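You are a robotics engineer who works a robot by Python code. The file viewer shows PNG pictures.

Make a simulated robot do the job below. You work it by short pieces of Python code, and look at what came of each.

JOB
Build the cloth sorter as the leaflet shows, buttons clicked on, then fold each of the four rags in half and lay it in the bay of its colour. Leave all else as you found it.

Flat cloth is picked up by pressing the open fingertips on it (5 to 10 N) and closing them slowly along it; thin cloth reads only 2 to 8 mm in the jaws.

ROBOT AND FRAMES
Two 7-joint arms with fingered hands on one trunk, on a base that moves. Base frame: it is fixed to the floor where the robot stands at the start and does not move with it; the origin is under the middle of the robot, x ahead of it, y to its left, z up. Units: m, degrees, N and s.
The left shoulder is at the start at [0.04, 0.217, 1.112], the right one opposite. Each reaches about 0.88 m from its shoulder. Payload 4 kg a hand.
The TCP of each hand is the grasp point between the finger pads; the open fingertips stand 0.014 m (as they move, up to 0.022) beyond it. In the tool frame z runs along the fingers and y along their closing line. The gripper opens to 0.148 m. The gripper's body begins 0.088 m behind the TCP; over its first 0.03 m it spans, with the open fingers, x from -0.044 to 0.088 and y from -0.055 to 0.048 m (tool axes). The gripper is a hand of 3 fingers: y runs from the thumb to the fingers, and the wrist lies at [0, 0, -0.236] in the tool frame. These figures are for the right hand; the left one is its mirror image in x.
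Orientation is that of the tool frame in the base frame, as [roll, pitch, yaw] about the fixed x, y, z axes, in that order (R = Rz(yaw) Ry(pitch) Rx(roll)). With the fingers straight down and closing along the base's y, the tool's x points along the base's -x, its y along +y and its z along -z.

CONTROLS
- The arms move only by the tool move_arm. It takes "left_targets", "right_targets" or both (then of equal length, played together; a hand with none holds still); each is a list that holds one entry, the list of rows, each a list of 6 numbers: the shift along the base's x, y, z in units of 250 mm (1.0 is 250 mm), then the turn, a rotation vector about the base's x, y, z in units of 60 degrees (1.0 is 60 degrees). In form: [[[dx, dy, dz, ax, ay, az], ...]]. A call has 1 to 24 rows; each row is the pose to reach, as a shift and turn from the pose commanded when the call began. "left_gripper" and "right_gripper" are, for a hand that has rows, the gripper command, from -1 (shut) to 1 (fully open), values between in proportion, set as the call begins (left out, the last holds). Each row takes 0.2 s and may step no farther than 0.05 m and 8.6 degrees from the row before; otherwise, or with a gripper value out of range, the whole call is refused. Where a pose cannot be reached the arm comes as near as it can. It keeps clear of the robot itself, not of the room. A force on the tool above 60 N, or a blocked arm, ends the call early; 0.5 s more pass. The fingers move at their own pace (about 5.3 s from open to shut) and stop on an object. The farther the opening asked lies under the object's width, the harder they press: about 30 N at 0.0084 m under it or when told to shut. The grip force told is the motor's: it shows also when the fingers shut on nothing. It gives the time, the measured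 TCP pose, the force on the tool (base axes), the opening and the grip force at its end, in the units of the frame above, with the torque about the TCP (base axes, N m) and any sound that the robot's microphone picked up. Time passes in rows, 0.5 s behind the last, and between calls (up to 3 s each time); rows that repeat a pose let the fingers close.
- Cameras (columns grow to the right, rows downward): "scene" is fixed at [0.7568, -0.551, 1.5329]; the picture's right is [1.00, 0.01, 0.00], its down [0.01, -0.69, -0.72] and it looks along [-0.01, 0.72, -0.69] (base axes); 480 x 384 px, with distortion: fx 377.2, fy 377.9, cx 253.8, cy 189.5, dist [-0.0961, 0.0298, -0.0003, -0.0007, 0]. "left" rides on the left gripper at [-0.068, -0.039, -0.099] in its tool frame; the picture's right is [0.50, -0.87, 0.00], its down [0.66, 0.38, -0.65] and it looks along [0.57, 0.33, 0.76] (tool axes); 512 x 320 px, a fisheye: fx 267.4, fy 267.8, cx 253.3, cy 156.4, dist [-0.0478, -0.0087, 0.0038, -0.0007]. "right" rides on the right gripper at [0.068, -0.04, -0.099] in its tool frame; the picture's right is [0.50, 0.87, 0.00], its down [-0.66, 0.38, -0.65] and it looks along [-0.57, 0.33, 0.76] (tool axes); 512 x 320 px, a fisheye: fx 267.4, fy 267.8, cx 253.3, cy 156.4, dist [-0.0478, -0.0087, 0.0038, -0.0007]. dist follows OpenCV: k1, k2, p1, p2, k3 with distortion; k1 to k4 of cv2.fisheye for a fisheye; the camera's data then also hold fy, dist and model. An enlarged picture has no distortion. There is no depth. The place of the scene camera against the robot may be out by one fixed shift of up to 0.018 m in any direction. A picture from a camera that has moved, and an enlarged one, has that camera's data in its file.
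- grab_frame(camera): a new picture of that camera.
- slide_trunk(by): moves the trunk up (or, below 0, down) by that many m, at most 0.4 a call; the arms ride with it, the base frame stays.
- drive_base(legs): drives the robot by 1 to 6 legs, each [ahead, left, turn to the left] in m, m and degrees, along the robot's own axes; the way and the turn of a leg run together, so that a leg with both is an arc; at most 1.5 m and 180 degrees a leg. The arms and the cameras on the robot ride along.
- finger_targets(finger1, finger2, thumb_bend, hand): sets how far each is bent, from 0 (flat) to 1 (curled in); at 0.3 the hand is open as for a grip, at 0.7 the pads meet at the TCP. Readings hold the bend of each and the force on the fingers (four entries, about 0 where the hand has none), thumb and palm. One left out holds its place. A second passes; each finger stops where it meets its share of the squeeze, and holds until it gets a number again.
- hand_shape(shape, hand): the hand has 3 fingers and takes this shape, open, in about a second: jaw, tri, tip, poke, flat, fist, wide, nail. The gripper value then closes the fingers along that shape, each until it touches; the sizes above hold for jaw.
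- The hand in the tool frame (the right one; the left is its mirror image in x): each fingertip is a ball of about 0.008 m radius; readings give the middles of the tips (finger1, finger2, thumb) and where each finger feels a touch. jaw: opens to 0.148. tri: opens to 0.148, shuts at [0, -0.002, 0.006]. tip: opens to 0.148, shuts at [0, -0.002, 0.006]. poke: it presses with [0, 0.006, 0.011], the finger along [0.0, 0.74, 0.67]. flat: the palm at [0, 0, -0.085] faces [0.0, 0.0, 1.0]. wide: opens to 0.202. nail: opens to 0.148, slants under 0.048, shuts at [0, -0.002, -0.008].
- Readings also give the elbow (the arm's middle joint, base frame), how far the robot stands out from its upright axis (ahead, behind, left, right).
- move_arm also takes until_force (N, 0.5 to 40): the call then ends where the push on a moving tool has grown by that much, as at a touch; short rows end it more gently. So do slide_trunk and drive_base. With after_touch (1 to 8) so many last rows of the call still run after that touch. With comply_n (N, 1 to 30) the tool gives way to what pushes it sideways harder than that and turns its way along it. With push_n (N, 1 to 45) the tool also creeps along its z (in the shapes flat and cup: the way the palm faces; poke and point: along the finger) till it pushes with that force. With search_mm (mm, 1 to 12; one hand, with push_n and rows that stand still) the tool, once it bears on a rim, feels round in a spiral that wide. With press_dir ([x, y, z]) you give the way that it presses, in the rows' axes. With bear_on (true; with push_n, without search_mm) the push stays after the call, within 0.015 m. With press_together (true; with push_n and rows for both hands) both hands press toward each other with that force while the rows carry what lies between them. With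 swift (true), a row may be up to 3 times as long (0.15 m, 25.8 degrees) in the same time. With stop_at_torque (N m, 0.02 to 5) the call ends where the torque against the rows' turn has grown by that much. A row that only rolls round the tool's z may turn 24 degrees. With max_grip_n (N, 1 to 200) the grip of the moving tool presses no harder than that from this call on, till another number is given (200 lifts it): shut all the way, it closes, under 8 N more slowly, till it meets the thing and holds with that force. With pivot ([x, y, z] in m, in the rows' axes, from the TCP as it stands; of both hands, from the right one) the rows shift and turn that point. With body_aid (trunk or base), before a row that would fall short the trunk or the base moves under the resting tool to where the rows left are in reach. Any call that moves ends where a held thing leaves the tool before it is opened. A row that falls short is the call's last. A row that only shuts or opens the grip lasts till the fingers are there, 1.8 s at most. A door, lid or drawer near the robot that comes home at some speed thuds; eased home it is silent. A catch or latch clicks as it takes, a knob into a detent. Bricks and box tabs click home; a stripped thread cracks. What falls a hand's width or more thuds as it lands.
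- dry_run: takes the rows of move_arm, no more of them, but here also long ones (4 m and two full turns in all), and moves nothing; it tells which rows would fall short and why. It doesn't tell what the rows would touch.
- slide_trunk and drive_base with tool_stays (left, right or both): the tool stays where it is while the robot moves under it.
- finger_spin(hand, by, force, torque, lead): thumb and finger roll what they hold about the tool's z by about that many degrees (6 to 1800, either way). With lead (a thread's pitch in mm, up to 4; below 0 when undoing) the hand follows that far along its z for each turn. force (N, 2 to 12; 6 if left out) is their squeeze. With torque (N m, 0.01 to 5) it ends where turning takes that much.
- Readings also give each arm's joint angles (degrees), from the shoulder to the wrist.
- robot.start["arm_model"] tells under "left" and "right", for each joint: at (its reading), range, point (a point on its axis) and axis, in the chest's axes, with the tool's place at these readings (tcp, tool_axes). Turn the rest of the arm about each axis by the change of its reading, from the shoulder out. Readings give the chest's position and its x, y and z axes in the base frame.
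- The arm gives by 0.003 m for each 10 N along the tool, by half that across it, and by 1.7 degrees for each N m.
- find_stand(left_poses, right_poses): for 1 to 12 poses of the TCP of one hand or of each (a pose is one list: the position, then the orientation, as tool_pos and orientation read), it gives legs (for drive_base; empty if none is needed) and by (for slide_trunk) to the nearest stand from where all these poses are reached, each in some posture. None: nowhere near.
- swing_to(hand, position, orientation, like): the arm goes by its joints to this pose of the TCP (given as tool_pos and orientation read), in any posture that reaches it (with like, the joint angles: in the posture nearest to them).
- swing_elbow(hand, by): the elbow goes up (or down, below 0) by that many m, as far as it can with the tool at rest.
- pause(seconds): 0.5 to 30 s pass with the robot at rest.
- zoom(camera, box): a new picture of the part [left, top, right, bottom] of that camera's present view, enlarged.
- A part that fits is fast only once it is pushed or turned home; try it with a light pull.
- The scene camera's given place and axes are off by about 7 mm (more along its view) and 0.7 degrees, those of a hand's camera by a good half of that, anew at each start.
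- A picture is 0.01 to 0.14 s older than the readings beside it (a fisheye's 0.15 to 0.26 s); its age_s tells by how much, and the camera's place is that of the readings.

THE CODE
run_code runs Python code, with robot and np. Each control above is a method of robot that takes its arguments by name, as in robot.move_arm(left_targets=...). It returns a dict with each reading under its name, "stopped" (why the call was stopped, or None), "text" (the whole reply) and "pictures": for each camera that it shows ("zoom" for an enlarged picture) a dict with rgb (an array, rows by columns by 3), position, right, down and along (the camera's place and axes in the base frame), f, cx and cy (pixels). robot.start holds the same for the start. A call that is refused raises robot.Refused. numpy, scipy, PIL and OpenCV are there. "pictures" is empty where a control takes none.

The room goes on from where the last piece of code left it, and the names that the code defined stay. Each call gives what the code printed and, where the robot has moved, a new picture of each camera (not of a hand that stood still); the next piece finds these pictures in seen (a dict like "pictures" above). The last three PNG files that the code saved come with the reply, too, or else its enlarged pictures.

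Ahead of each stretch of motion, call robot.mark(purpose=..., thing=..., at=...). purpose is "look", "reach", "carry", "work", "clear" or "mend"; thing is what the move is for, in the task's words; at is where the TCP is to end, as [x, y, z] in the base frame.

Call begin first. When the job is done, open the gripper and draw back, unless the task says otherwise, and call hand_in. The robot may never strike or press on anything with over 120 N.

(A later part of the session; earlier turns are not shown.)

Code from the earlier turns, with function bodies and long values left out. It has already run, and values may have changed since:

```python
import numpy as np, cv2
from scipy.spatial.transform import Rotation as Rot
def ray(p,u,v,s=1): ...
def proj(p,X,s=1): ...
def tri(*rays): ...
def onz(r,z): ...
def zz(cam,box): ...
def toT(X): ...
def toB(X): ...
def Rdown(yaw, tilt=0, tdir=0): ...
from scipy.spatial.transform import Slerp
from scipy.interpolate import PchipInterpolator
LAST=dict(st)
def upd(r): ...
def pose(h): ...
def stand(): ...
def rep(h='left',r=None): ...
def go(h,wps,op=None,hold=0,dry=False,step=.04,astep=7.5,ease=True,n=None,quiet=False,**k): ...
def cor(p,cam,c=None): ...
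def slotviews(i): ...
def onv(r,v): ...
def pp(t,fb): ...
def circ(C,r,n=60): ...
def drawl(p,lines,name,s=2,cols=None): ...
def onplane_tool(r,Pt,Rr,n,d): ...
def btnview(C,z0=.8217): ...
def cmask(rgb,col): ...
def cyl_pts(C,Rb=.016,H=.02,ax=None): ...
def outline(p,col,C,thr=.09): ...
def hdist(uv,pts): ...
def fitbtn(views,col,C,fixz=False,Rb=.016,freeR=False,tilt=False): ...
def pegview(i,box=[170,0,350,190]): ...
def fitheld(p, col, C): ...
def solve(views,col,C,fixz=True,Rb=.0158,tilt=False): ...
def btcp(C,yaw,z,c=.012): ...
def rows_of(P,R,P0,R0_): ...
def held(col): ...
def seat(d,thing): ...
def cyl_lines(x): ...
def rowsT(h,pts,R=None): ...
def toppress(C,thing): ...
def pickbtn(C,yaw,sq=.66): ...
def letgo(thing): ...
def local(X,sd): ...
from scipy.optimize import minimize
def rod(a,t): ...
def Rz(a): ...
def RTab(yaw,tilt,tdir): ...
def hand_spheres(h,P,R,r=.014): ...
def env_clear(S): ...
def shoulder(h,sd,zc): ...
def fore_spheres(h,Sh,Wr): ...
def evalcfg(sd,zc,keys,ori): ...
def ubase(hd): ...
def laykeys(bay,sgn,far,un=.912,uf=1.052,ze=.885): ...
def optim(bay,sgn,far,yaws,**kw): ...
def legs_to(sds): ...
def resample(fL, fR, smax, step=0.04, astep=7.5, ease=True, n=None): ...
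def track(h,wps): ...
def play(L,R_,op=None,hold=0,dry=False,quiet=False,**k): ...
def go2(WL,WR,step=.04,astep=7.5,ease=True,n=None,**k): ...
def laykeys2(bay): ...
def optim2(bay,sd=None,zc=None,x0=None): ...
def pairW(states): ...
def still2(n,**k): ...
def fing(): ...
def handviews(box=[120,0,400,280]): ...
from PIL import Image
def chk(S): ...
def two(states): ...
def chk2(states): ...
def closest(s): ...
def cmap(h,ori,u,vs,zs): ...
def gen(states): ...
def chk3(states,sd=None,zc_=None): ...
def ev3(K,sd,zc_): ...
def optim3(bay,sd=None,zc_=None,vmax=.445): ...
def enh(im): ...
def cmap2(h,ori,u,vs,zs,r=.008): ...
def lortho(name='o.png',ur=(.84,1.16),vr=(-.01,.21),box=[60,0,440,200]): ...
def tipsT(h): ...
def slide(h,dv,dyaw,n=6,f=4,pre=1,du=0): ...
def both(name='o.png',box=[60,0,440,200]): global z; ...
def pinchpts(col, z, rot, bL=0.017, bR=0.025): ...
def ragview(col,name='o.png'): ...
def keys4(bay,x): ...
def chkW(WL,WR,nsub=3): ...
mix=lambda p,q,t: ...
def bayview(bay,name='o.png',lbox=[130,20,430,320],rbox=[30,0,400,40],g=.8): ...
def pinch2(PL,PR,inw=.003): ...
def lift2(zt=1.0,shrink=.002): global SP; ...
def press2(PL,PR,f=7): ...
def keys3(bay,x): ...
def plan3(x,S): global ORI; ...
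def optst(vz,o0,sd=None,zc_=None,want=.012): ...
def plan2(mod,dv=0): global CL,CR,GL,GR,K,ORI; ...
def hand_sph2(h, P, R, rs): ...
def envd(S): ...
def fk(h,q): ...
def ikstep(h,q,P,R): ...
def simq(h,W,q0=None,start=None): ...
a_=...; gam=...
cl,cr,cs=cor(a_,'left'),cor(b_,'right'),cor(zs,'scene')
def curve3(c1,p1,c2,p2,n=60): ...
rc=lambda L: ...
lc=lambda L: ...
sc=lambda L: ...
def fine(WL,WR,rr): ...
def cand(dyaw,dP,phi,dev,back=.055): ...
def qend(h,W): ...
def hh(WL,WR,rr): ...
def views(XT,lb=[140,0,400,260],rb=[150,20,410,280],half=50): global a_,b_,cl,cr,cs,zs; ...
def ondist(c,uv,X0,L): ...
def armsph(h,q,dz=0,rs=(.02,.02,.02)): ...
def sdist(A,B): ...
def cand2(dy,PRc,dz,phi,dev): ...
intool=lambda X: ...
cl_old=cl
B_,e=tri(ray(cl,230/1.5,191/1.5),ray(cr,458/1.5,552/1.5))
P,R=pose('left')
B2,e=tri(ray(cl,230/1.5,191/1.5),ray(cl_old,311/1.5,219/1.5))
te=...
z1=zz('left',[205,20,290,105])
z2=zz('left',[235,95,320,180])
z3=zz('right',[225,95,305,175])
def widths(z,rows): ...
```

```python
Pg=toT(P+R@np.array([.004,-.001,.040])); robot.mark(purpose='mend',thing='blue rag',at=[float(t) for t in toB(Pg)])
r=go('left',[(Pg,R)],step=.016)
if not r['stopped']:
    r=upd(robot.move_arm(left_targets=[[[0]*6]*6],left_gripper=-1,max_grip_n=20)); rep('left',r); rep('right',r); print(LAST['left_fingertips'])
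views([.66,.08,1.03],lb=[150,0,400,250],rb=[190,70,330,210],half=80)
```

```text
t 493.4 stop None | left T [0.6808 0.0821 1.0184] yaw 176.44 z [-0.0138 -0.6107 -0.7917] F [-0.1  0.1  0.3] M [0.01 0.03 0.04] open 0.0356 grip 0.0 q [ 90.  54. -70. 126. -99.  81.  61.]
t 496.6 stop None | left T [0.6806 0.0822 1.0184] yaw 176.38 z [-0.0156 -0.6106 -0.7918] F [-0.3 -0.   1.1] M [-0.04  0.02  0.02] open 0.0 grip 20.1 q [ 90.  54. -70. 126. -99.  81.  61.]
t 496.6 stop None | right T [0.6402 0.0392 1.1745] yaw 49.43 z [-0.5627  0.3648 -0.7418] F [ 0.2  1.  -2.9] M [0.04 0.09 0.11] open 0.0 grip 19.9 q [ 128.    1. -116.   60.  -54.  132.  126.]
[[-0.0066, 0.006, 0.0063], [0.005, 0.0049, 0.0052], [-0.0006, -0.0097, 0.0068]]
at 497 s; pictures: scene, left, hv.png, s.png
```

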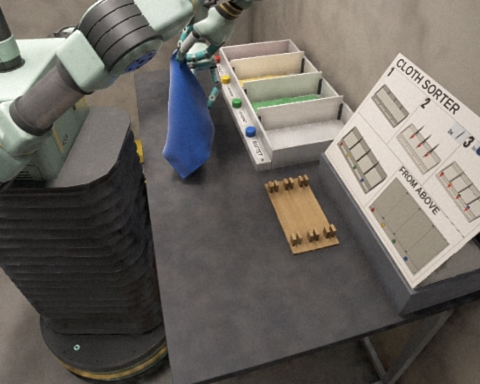

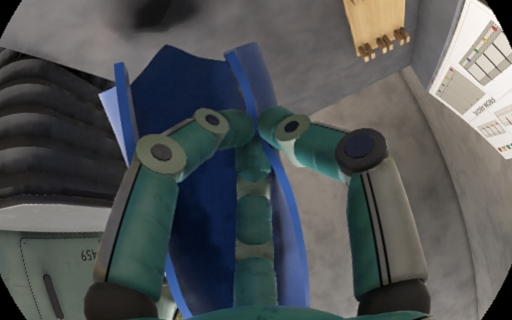

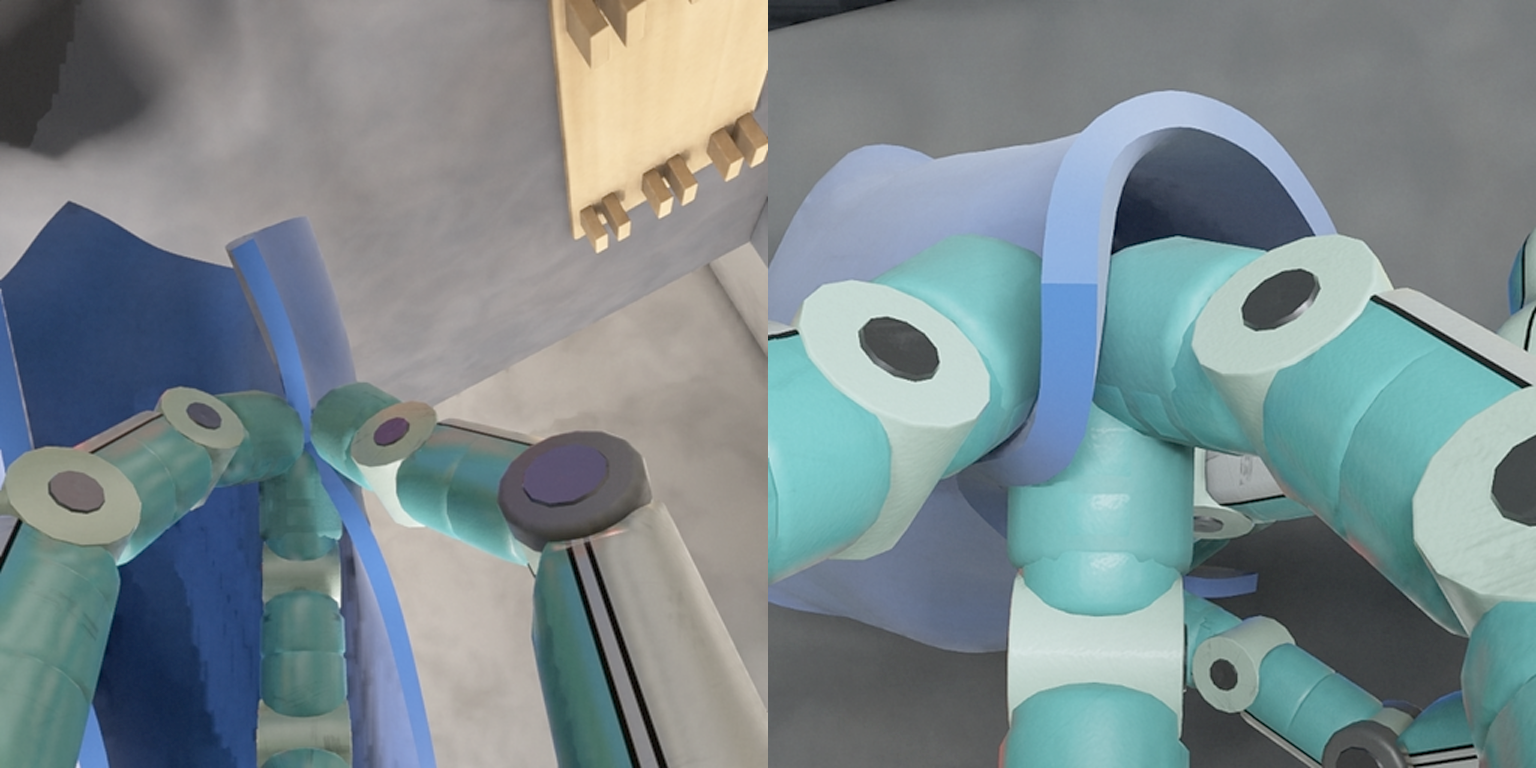

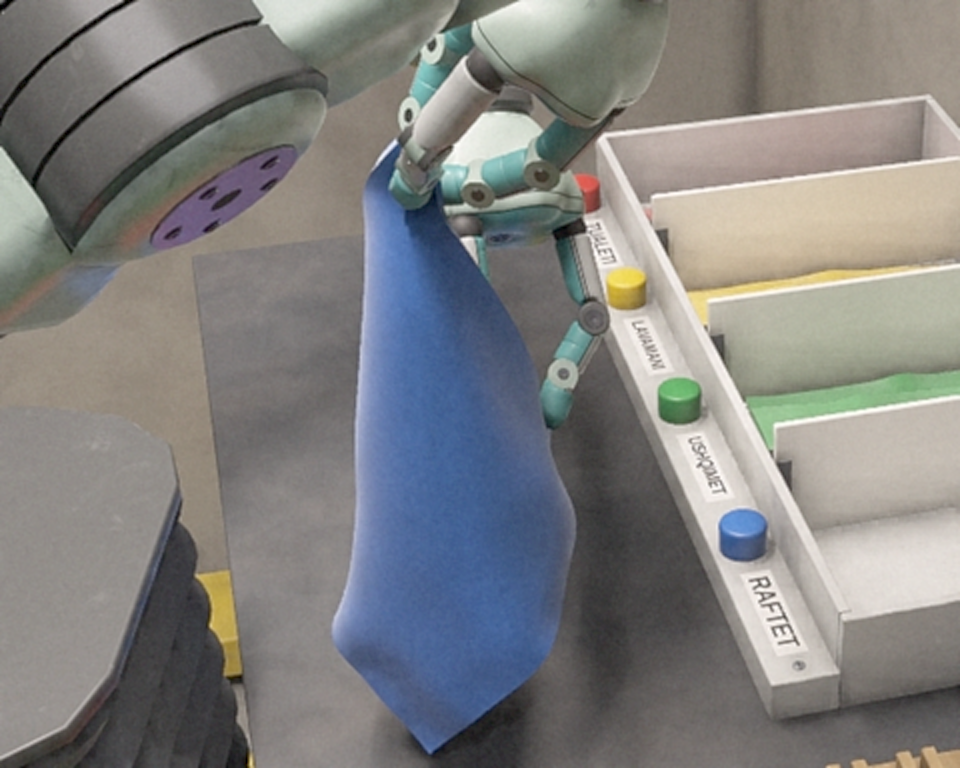

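```python
z1=zz('left',[205,35,290,120]); z2=zz('left',[215,90,300,175]); z3=zz('left',[235,140,320,225])
ims=[]
for z in (z1,z2,z3):
    im=gam(z['rgb']).copy(); c=cor(z,'left'); P,R=pose('left')
    for zz_,col in ((-.02,(255,0,0)),(-.01,(255,255,0)),(0,(0,255,0))):
        for x in np.linspace(-.05,.05,11):
            uv=proj(c,P+R@np.array([x,-.002,zz_-x*.64]))[0]; cv2.circle(im,(int(uv[0]),int(uv[1])),3,col,-1)
    ims.append(im)
Image.fromarray(np.hstack(ims)).save('hv.png'); print(z1['f'],z2['f'],z3['f']); widths(z1,range(100,500,60)); widths(z3,range(200,500,60))
B_,e=tri(ray(cl,238/1.5,243/1.5),ray(cr,488/1.5,582/1.5)); print('B',toT(B_),e,intool(toT(B_)))
```

```text
1410.8 1556.7 1539.8
(100, [(164, 12), (184, 7), (198, 5), (338, 16)])
(160, [(59, 17), (137, 95), (144, 18), (207, 18)])
(220, [(162, 20), (174, 19), (235, 21), (369, 8)])
(280, [(187, 16), (202, 22), (260, 22), (391, 8)])
(340, [(211, 15), (226, 23), (280, 30), (406, 22)])
(400, [(236, 13), (244, 31), (296, 32), (417, 21)])
(460, [(78, 20), (258, 19), (308, 30), (348, 18)])
(200, [(200, 24), (233, 48), (240, 16), (298, 50)])
(260, [(13, 41), (206, 103), (266, 37), (323, 50)])
(320, [(13, 89), (181, 32), (206, 157), (345, 52)])
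(380, [(16, 21), (209, 30), (311, 28), (363, 60)])
(440, [(6, 19), (216, 98), (329, 21), (379, 62)])
B [0.6937 0.1094 0.9867] [0.0011, 0.0011] [-0.0417 -0.0104  0.0083]
at 498 s; pictures: hv.png
```

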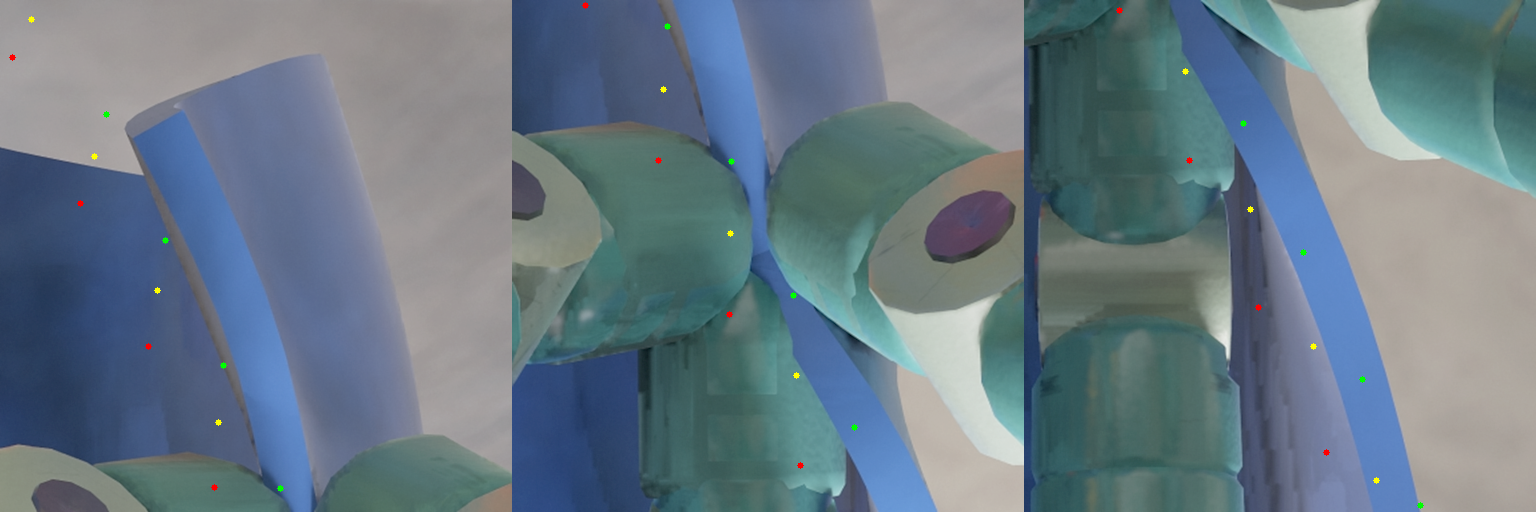

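```python
SP=.170; UC=.99
def optk(v,zL,zR,o0,want=.012,uc=UC,w0=.2,sd=None):
    sd=stand() if sd is None else sd; zc_=LAST['chest position'][2]; x0=np.r_[o0[0],o0[1]]
    st=lambda x:[(v,zL,tuple(x[:3]),v,zR,tuple(x[3:]),uc)]
    def cost(y):
        x=x0+y*10; o=ev3(st(x),sd,zc_); pen=lambda v:np.sum(np.maximum(v,0)**2)
        return 1e5*(pen(o[:,:2]-.628)+pen(.022-o[:,2])+3*pen(want-o[:,3:]))+np.sum(y**2)*w0+(x[1]**2+x[4]**2)/2000
    r=minimize(cost,np.zeros(6),method='BFGS',options=dict(maxiter=40,eps=1e-3)); x=x0+r.x*10
    print((v,zL,zR),x.round(0),ev3(st(x),sd,zc_).round(3)); return st(x)[0]
o0=((88,36,-15),(90,25,12))
for v,z in ((.155,1.16),(.155,1.075),(.09,1.04),(.045,.95),(.085,.915),(.112,.885),(.12,.885),(.12,.878)):
    optk(v,z,z+.004,o0)
```

```text
(0.155, 1.16, 1.164) [ 88.  43. -20.  89.  39.  17.] [[0.628 0.628 0.022 0.225 0.232]]
(0.155, 1.075, 1.079) [ 88.  36. -18.  90.  32.  15.] [[0.628 0.628 0.022 0.141 0.147]]
(0.09, 1.04, 1.044) [ 88.  37. -22.  90.  25.  15.] [[0.628 0.625 0.022 0.127 0.135]]
(0.045, 0.95, 0.954) [ 88.  38. -21.  90.  24.  14.] [[0.628 0.601 0.022 0.052 0.052]]
(0.085, 0.915, 0.919) [ 88.  34. -19.  90.  25.  12.] [[0.628 0.606 0.022 0.047 0.03 ]]
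(0.112, 0.885, 0.889) [ 88.  33. -22.  81.  21.  18.] [[0.628 0.628 0.022 0.018 0.012]]
(0.12, 0.885, 0.889) [ 90.  32. -20.  81.  22.  20.] [[0.628 0.628 0.022 0.012 0.012]]
(0.12, 0.878, 0.882) [ 93.  33. -22.  72.  22.  18.] [[0.627 0.628 0.025 0.012 0.012]]
at 498 s; pictures: none, as the robot has not moved
```

```python
UC=.993; SP=.170
kH=optk(.15,1.15,1.153,o0,uc=UC); HL,HR=gen([kH])
PLn,RLn=pose('left'); PRn,RRn=pose('right'); PLn=toT(PLn); PRn=toT(PRn); d=PLn-PRn
az0=np.degrees(np.arctan2(d[1],d[0])); el0=np.degrees(np.arcsin(d[2]/np.linalg.norm(d))); print(az0,el0,np.linalg.norm(d))
keys=[(PRn,az0,el0,np.linalg.norm(d),RLn,RRn),
      ([.65,.04,1.185],50,-42,.160,Rdown(162,24,-85),Rdown(75,12,130)),
      ([.70,.06,1.19],32,-12,.162,Rdown(128,18,-40),Rdown(95,14,40)),
      ([.80,.105,1.175],12,-1,.167,Rdown(101,33,-22),Rdown(93,30,20)),
      (HR[0][0],0,-1,.170,HL[0][1],HR[0][1])]
s_=np.arange(5); fP=PchipInterpolator(s_,np.array([np.r_[k[0],k[1],k[2],k[3]] for k in keys])); gL=Slerp(s_,Rot.from_matrix([k[4] for k in keys])); gR=Slerp(s_,Rot.from_matrix([k[5] for k in keys]))
WL=[];WR=[]
for t in np.linspace(0,4,13)[1:]:
    p=fP(t); az,el=np.radians(p[3:5]); WR.append((p[:3],gR(t).as_matrix())); WL.append((p[:3]+p[5]*np.array([np.cos(el)*np.cos(az),np.cos(el)*np.sin(az),np.sin(el)]),gL(t).as_matrix()))
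def pathchk(WL,WR,n=24):
    fL,fR=track('left',WL),track('right',WR); s=np.linspace(0,len(WL),n+1)[1:]; (P1,R1),(P2,R2)=fL(s),fR(s); qL,qR=LAST['left_joint angles'],LAST['right_joint angles']; o=[]
    for i in range(n):
        qL,eL=ikstep('left',qL,P1[i],R1[i].as_matrix()); qR,eR=ikstep('right',qR,P2[i],R2[i].as_matrix())
        SL,SR=armsph('left',qL,rs=(.01,.01,.01)),armsph('right',qR,rs=(.01,.01,.01))
        print('L',toT(P1[i]).round(3),'R',toT(P2[i]).round(3),'d %.3f hh %.3f env %.3f %.3f err %.3f %.3f'%(np.linalg.norm(P1[i]-P2[i]),sdist(SL,SR),envd(SL).min(),envd(SR).min(),eL,eR),qL.round().astype(int),qR.round().astype(int))
pathchk(WL,WR,16); r=go2(WL,WR,dry=True)
```

```text
(0.15, 1.15, 1.153) [ 88.  43. -20.  89.  38.  17.] [[0.628 0.628 0.022 0.215 0.221]]
46.70463264237469 -69.29924485501182 0.16687345504902817
L [0.691 0.096 1.032] R [0.641 0.039 1.178] d 0.164 hh 0.069 env 0.180 0.318 err 0.000 0.000 [ 94  53 -72 122 -98  87  52] [ 130    0 -115   60  -58  130  121]
L [0.702 0.108 1.046] R [0.643 0.039 1.181] d 0.162 hh 0.070 env 0.185 0.327 err 0.000 0.000 [ 98  52 -74 118 -98  92  45] [ 133    0 -114   63  -60  125  119]
L [0.714 0.12  1.062] R [0.646 0.04  1.183] d 0.161 hh 0.073 env 0.193 0.331 err 0.000 0.000 [103  51 -76 115 -99  98  37] [ 136    1 -112   67  -62  118  117]
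L [0.726 0.131 1.078] R [0.65  0.04  1.185] d 0.160 hh 0.074 env 0.195 0.333 err 0.000 0.000 [ 107   50  -78  111 -100  103   29] [ 138    3 -110   72  -64  111  117]
L [0.746 0.141 1.097] R [0.657 0.042 1.187] d 0.160 hh 0.076 env 0.197 0.331 err 0.000 0.000 [ 112   48  -81  106 -102  108   15] [ 139    3 -108   74  -65  107  116]
L [0.774 0.146 1.119] R [0.669 0.047 1.188] d 0.160 hh 0.071 env 0.204 0.327 err 0.000 0.000 [ 117   45  -85   98 -105  111    1] [ 140    3 -107   76  -67  103  114]
L [0.805 0.147 1.14 ] R [0.683 0.053 1.189] d 0.161 hh 0.065 env 0.216 0.322 err 0.000 0.000 [ 120   41  -89   91 -107  113  -14] [ 140    3 -106   76  -69   99  112]
L [0.834 0.144 1.156] R [0.7  0.06 1.19] d 0.162 hh 0.059 env 0.229 0.316 err 0.000 0.000 [ 123   38  -93   84 -110  113  -26] [ 139    3 -106   77  -71   94  111]
L [0.865 0.142 1.166] R [0.72  0.069 1.188] d 0.163 hh 0.056 env 0.238 0.306 err 0.000 0.000 [ 123   36  -94   80 -112  111  -35] [ 139    2 -106   76  -73   90  114]
L [0.898 0.14  1.172] R [0.745 0.08  1.185] d 0.164 hh 0.053 env 0.243 0.291 err 0.000 0.000 [ 123   34  -95   75 -113  107  -43] [ 138    0 -106   75  -75   85  117]
L [0.932 0.14  1.174] R [0.773 0.093 1.18 ] d 0.166 hh 0.051 env 0.244 0.274 err 0.000 0.000 [ 121   32  -95   70 -115  102  -51] [ 136   -2 -107   72  -78   80  120]
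L [0.963 0.14  1.172] R [0.8   0.105 1.175] d 0.167 hh 0.049 env 0.242 0.259 err 0.000 0.000 [ 119   32  -95   67 -116   96  -58] [ 135   -5 -108   70  -80   76  123]
L [0.992 0.141 1.167] R [0.826 0.116 1.17 ] d 0.168 hh 0.046 env 0.237 0.247 err 0.000 0.000 [ 117   30  -95   61 -116   92  -63] [ 133   -8 -108   64  -81   74  123]
L [1.021 0.143 1.162] R [0.853 0.127 1.165] d 0.169 hh 0.040 env 0.231 0.238 err 0.000 0.000 [ 115   28  -94   55 -116   87  -69] [ 130  -11 -109   58  -82   73  122]
L [1.05  0.146 1.156] R [0.88  0.139 1.159] d 0.169 hh 0.029 env 0.225 0.230 err 0.000 0.000 [ 113   26  -93   48 -115   83  -75] [ 127  -15 -110   49  -83   73  120]
L [1.078 0.15  1.15 ] R [0.908 0.15  1.153] d 0.170 hh 0.018 env 0.218 0.223 err 0.000 0.000 [ 110   23  -91   39 -113   78  -83] [ 123  -20 -108   38  -86   74  116]
20 rows: ['every row is in reach']
at 498 s; pictures: scene
```

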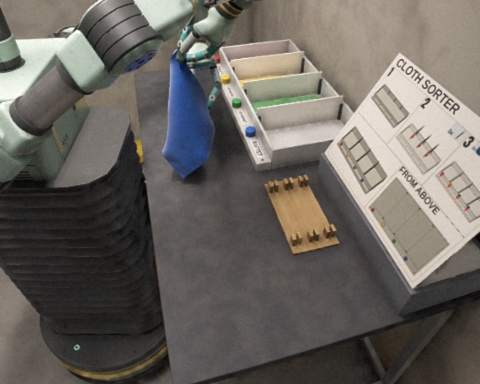

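```python
SP=.166; kH=optk(.14,1.148,1.151,o0,uc=UC); HL,HR=gen([kH])
keys[3]=([.80,.10,1.175],12,-1,.164,Rdown(101,33,-22),Rdown(93,30,20)); keys[4]=(HR[0][0],0,-1,.166,HL[0][1],HR[0][1])
fP=PchipInterpolator(s_,np.array([np.r_[k[0],k[1],k[2],k[3]] for k in keys])); gL=Slerp(s_,Rot.from_matrix([k[4] for k in keys])); gR=Slerp(s_,Rot.from_matrix([k[5] for k in keys]))
WL=[];WR=[]
for t in np.linspace(0,4,13)[1:]:
    p=fP(t); az,el=np.radians(p[3:5]); WR.append((p[:3],gR(t).as_matrix())); WL.append((p[:3]+p[5]*np.array([np.cos(el)*np.cos(az),np.cos(el)*np.sin(az),np.sin(el)]),gL(t).as_matrix()))
robot.mark(purpose='mend',thing='blue rag',at=[float(t) for t in toB(HL[0][0])])
r=go2(WL,WR,step=.03,astep=6.5)
views([.99,.14,1.02],lb=[100,0,420,320],rb=[100,0,420,320],half=75)
```

```text
(0.14, 1.148, 1.151) [ 88.  43. -20.  89.  38.  17.] [[0.628 0.628 0.022 0.214 0.22 ]]
t 504.5 stop None | left T [1.0765 0.1399 1.1479] yaw 83.34 z [ 0.6335 -0.2364 -0.7367] F [-1.6 -0.5 -0.1] M [ 0.05 -0.15  0.11] open 0.0 grip 20.1 q [ 111.   24.  -92.   42. -114.   79.  -80.]
t 504.5 stop None | right T [0.9105 0.1402 1.1506] yaw 92.58 z [ 0.5857  0.1815 -0.79  ] F [-0.5 -0.   0.2] M [-0.02 -0.07  0.  ] open 0.0 grip 20.9 q [ 124.  -18. -110.   42.  -84.   72.  117.]
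at 505 s; pictures: scene, right, left, hv.png, s.png
```

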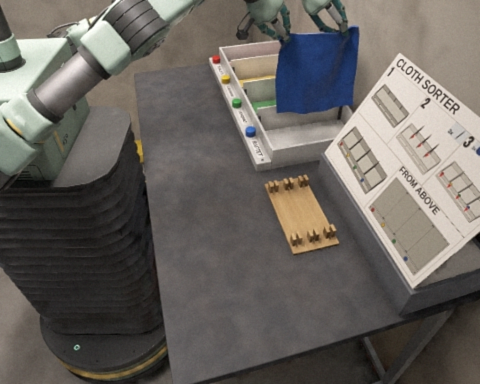

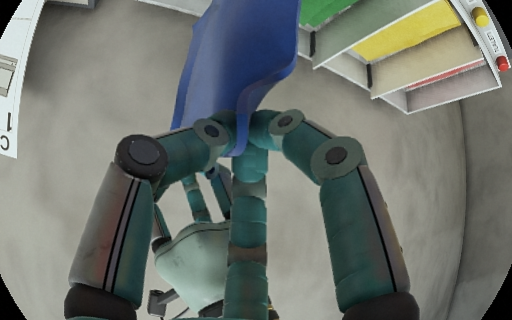

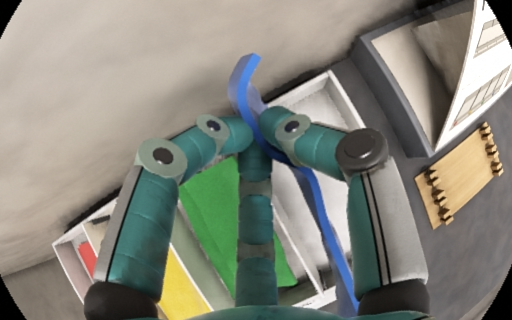

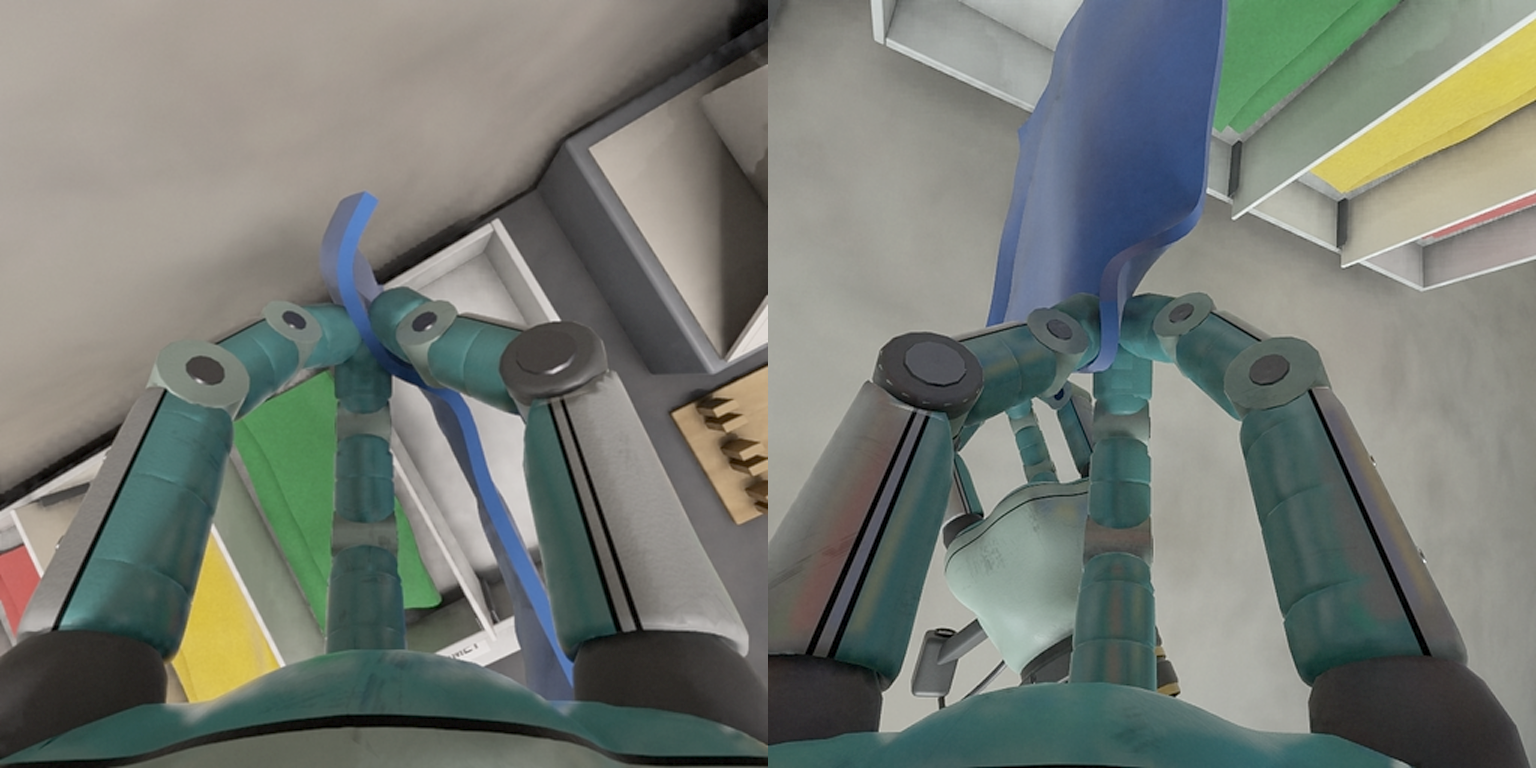

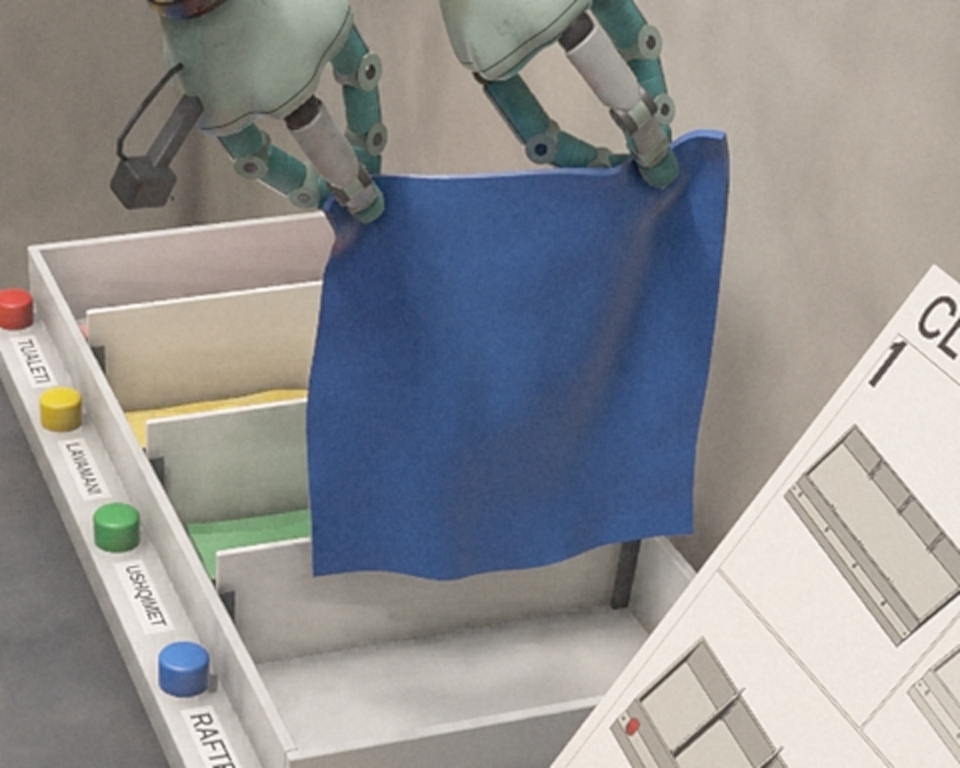

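```python
views([.99,.14,1.02],lb=[230,100,420,320],rb=[130,0,330,130],half=75)
for nm,uv in (('near bot',(314,576)),('mid',(450,579)),('q3',(570,555)),('far bot',(692,532)),('near mid',(307,410)),('far top',(725,133)),('near top',(325,205))):
    print(nm,[onv(ray(cs,uv[0]/2,uv[1]/2),v).round(3) for v in (.125,.14,.155)])
pr=robot.grab_frame(camera='right')['pictures']['right']; print(proj(cor(pr,'right'),toB(np.array([[.89,.14,.91],[1.0,.14,.91],[1.12,.14,.91]]))))
```

```text
near bot [array([0.894, 0.125, 0.926]), array([0.9  , 0.14 , 0.916]), array([0.905, 0.155, 0.905])]
mid [array([0.983, 0.125, 0.908]), array([0.99 , 0.14 , 0.898]), array([0.997, 0.155, 0.887])]
q3 [array([1.061, 0.125, 0.912]), array([1.07 , 0.14 , 0.901]), array([1.078, 0.155, 0.89 ])]
far bot [array([1.144, 0.125, 0.914]), array([1.153, 0.14 , 0.904]), array([1.163, 0.155, 0.893])]
near mid [array([0.885, 0.125, 1.035]), array([0.89 , 0.14 , 1.026]), array([0.896, 0.155, 1.018])]
far top [array([1.111, 0.125, 1.162]), array([1.12 , 0.14 , 1.155]), array([1.129, 0.155, 1.149])]
near top [array([0.889, 0.125, 1.148]), array([0.895, 0.14 , 1.141]), array([0.9  , 0.155, 1.135])]
[[291.6137 -93.5232]
 [243.3662 -32.8418]
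 [210.5187  18.1944]]
at 510 s; pictures: hv.png, s.png
```

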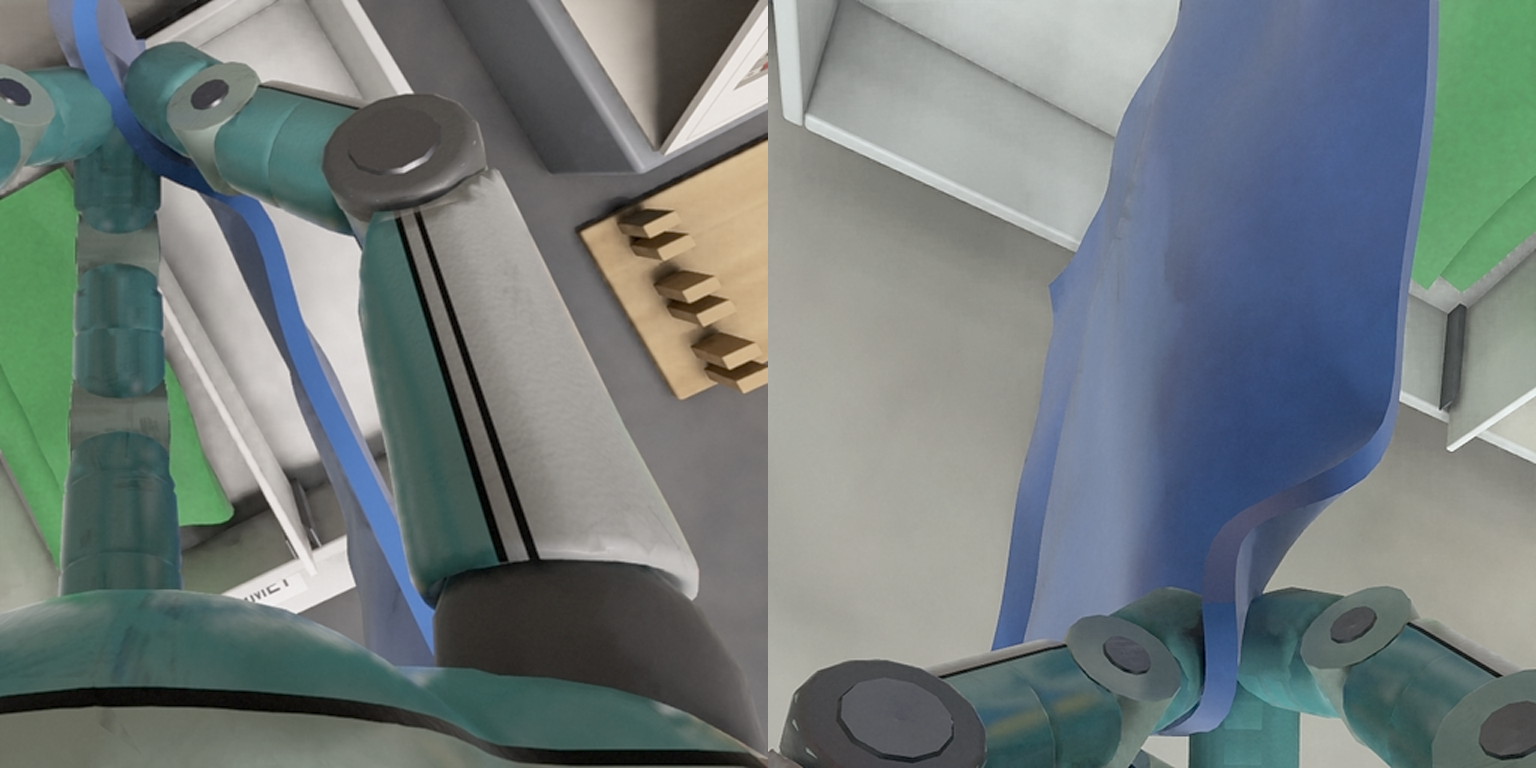

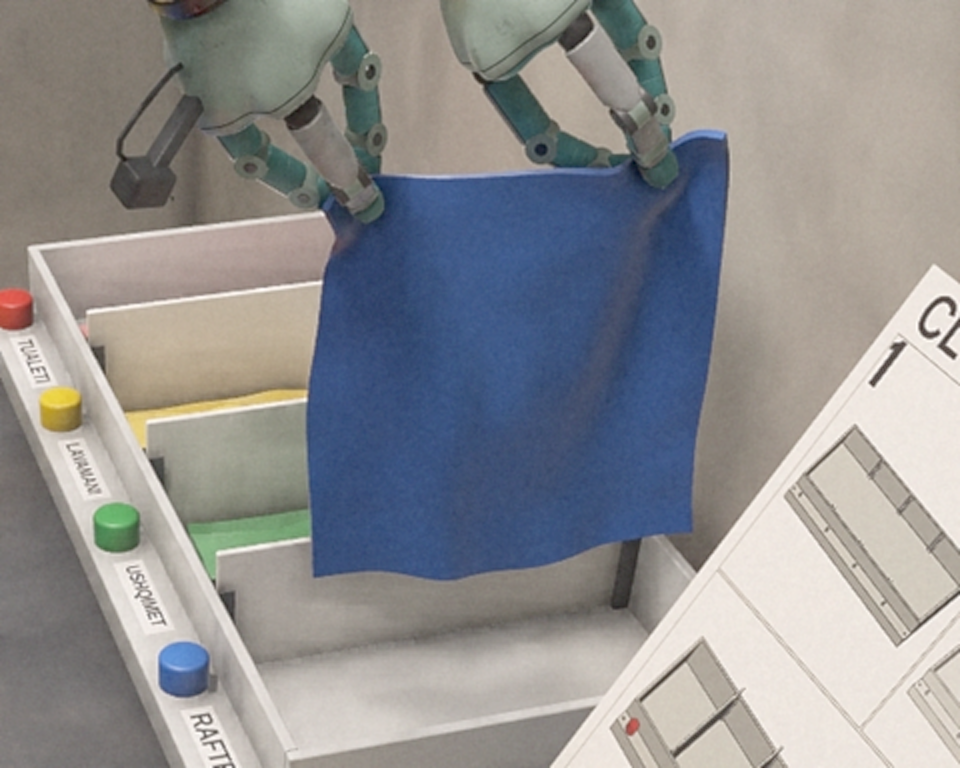

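```python
X,e=tri(ray(cr,282/1.5,284/1.5),ray(cs,692/2,532/2)); print('far bot',toT(X),e)
X,e=tri(ray(cr,440/1.5,603/1.5),ray(cs,326/2,203/2)); print('near top',toT(X),e)
o1=((89,33,-15),(90,24,10))
kA=optk(.148,1.092,1.092,o1,uc=.975); kB=optk(.148,1.075,1.075,o1,uc=.975)
```

```text
far bot [1.1409 0.1207 0.9178] [0.0005, 0.0005]
near top [0.8898 0.1257 1.1472] [0.0015, 0.0015]
(0.148, 1.092, 1.092) [ 89.  33. -20.  90.  30.  15.] [[0.628 0.628 0.022 0.159 0.161]]
(0.148, 1.075, 1.075) [ 89.  32. -21.  90.  29.  15.] [[0.628 0.628 0.022 0.142 0.144]]
at 510 s; pictures: none, as the robot has not moved
```

```python
SP=.168
k0=(.142,1.135,(88,39,-20),.142,1.137,(90,35,16),.976); kA=(.153,1.088,(89,33,-20),.153,1.088,(90,30,15),.973)
A,B=gen([k0,kA]); chkW(A,B); r=go2(A,B,dry=True)
if 'every row' in r['text']:
    robot.mark(purpose='mend',thing='blue rag',at=[float(t) for t in toB(A[-1][0])])
    r=go2(A,B,step=.014,astep=4)
    views([.99,.14,.95],lb=[130,0,450,320],rb=[130,0,330,130],half=70)
```

```text
[[0.622 0.619 0.025 0.202 0.206]
 [0.626 0.625 0.024 0.154 0.157]]
2 rows: ['every row is in reach']
t 513.3 stop None | left T [1.0564 0.1531 1.0887] yaw 86.02 z [ 0.5146 -0.1874 -0.8367] F [-0.7 -0.8  0. ] M [ 0.13 -0.07  0.1 ] open 0.0 grip 19.9 q [ 109.   25.  -96.   44. -112.   85.  -81.]
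t 513.3 stop None | right T [0.889  0.1528 1.0886] yaw 92.03 z [ 0.483   0.1276 -0.8663] F [-0.4  0.   0.6] M [-0.02 -0.02  0.01] open 0.0 grip 19.9 q [ 120.  -21. -110.   43.  -88.   78.  117.]
at 514 s; pictures: scene, right, left, hv.png, s.png
```

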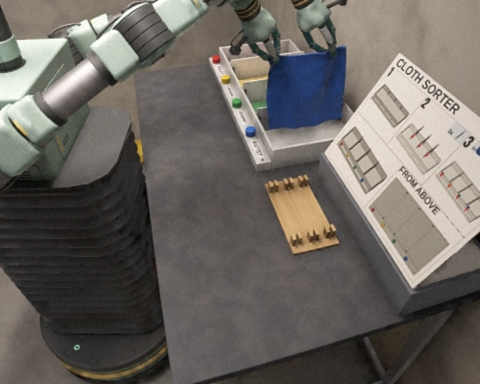

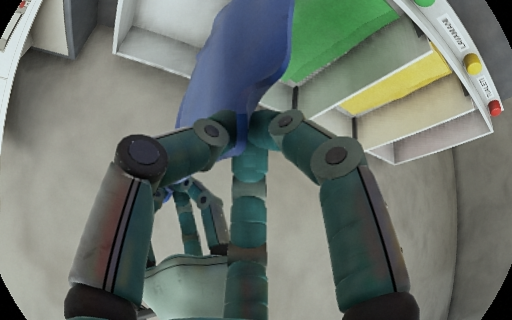

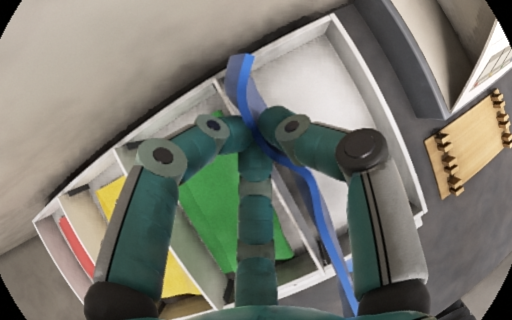

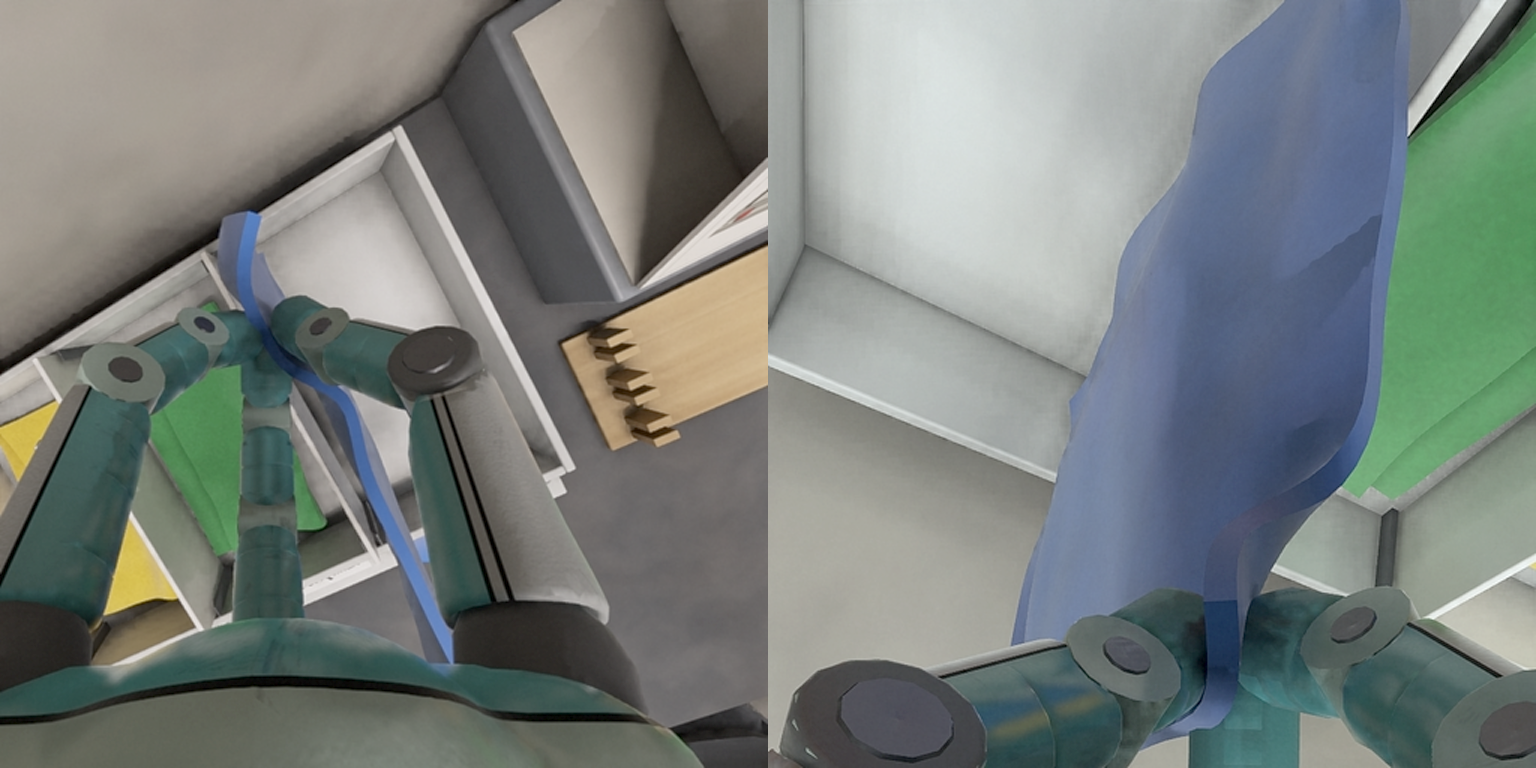

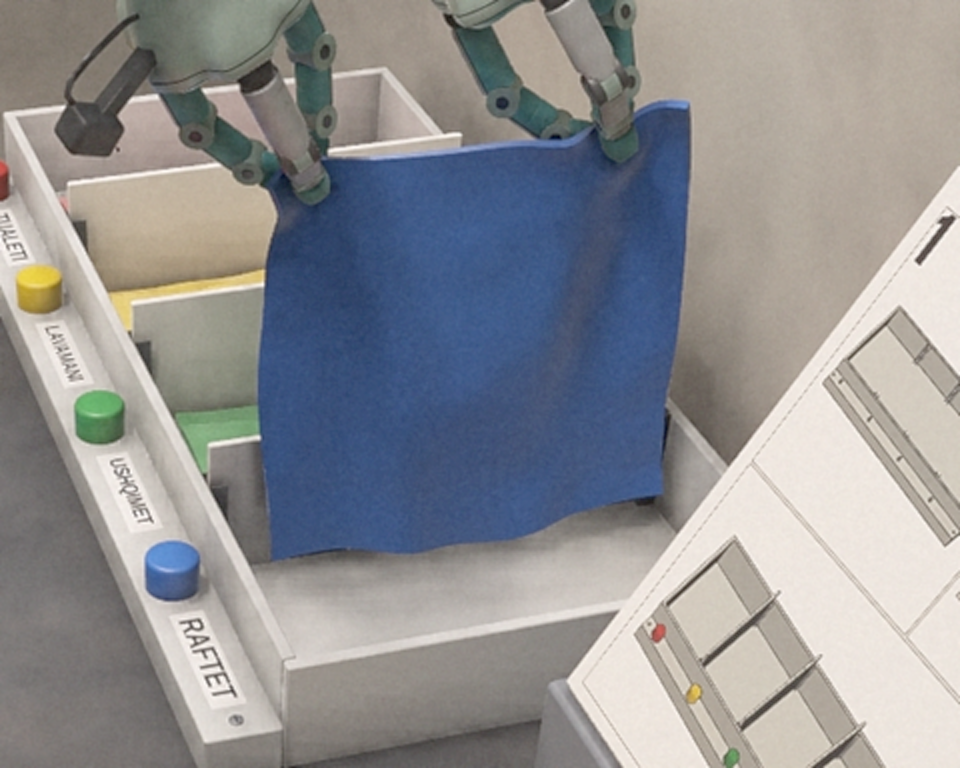

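```python
X,e=tri(ray(cr,303/1.5,402/1.5),ray(cs,662/2,495/2)); print('far bot',toT(X),e)
print(curve3(cr,rc([(1205,80),(1240,42),(1128,245),(1190,160)]),cs,sc([(272,559),(340,549),(400,553),(450,546),(510,539),(560,517),(600,506),(662,495)])).round(3))
for nm,uv in (('near bot',(272,559)),('mid',(400,553)),('mid2',(510,539))):
    print(nm,[onv(ray(cs,uv[0]/2,uv[1]/2),v).round(3) for v in (.135,.15,.165)])
# tray check in the same scene picture
for nm,uv,z_ in (('near-right top corner',(285,660),.89),('divider near top',(211,447),.913)):
    print(nm,onz(ray(cs,uv[0]/2,uv[1]/2),z_) )
```

```text
far bot [1.1257 0.1444 0.8564] [0.0011, 0.0011]
[[0.964 0.141 0.847 0.001]
 [0.946 0.145 0.848 0.001]
 [1.036 0.14  0.848 0.   ]
 [0.994 0.148 0.841 0.   ]]
near bot [array([0.876, 0.135, 0.863]), array([0.881, 0.15 , 0.852]), array([0.886, 0.165, 0.841])]
mid [array([0.954, 0.135, 0.852]), array([0.961, 0.15 , 0.841]), array([0.967, 0.165, 0.829])]
mid2 [array([1.024, 0.135, 0.849]), array([1.031, 0.15 , 0.837]), array([1.039, 0.165, 0.826])]
near-right top corner [0.8045 0.2546 0.89  ]
divider near top [0.7652 0.4176 0.913 ]
at 514 s; pictures: none, as the robot has not moved
```

```python
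oLa,oRa=(89,33,-21),(90,28,15)
Kk=[(.148,1.076,oLa,.148,1.076,oRa,.973),(.130,1.065,oLa,.130,1.066,oRa,.973),(.107,1.052,oLa,.107,1.054,(90,26,15),.974),(.086,1.033,oLa,.086,1.036,(90,24,15),.976)]
A,B=gen(Kk); chkW(A,B); r=go2(A,B,dry=True)
if 'every row' in r['text']:
    robot.mark(purpose='mend',thing='blue rag',at=[float(t) for t in toB(A[-1][0])])
    r=go2(A,B,step=.012,astep=4)
    views([.99,.12,.93],lb=[130,20,430,320],rb=[160,0,360,130],half=65)
```

```text
[[0.625 0.628 0.025 0.143 0.145]
 [0.625 0.618 0.028 0.136 0.139]
 [0.627 0.615 0.027 0.132 0.136]
 [0.629 0.613 0.023 0.125 0.131]]
4 rows: ['every row is in reach']
t 519.6 stop None | left T [1.06   0.0858 1.0325] yaw 86.08 z [ 0.5045 -0.1946 -0.8412] F [-0.9 -0.2 -0.3] M [ 0.   -0.09  0.04] open 0.0 grip 19.7 q [ 103.   18.  -95.   41. -114.   79.  -74.]
t 519.6 stop None | right T [0.8916 0.0866 1.0357] yaw 91.32 z [ 0.389   0.1079 -0.9149] F [0.4 0.1 0.2] M [-0.02  0.06  0.01] open 0.0 grip 19.9 q [ 116.  -13. -112.   50.  -87.   78.  114.]
at 520 s; pictures: scene, right, left, hv.png, s.png
```

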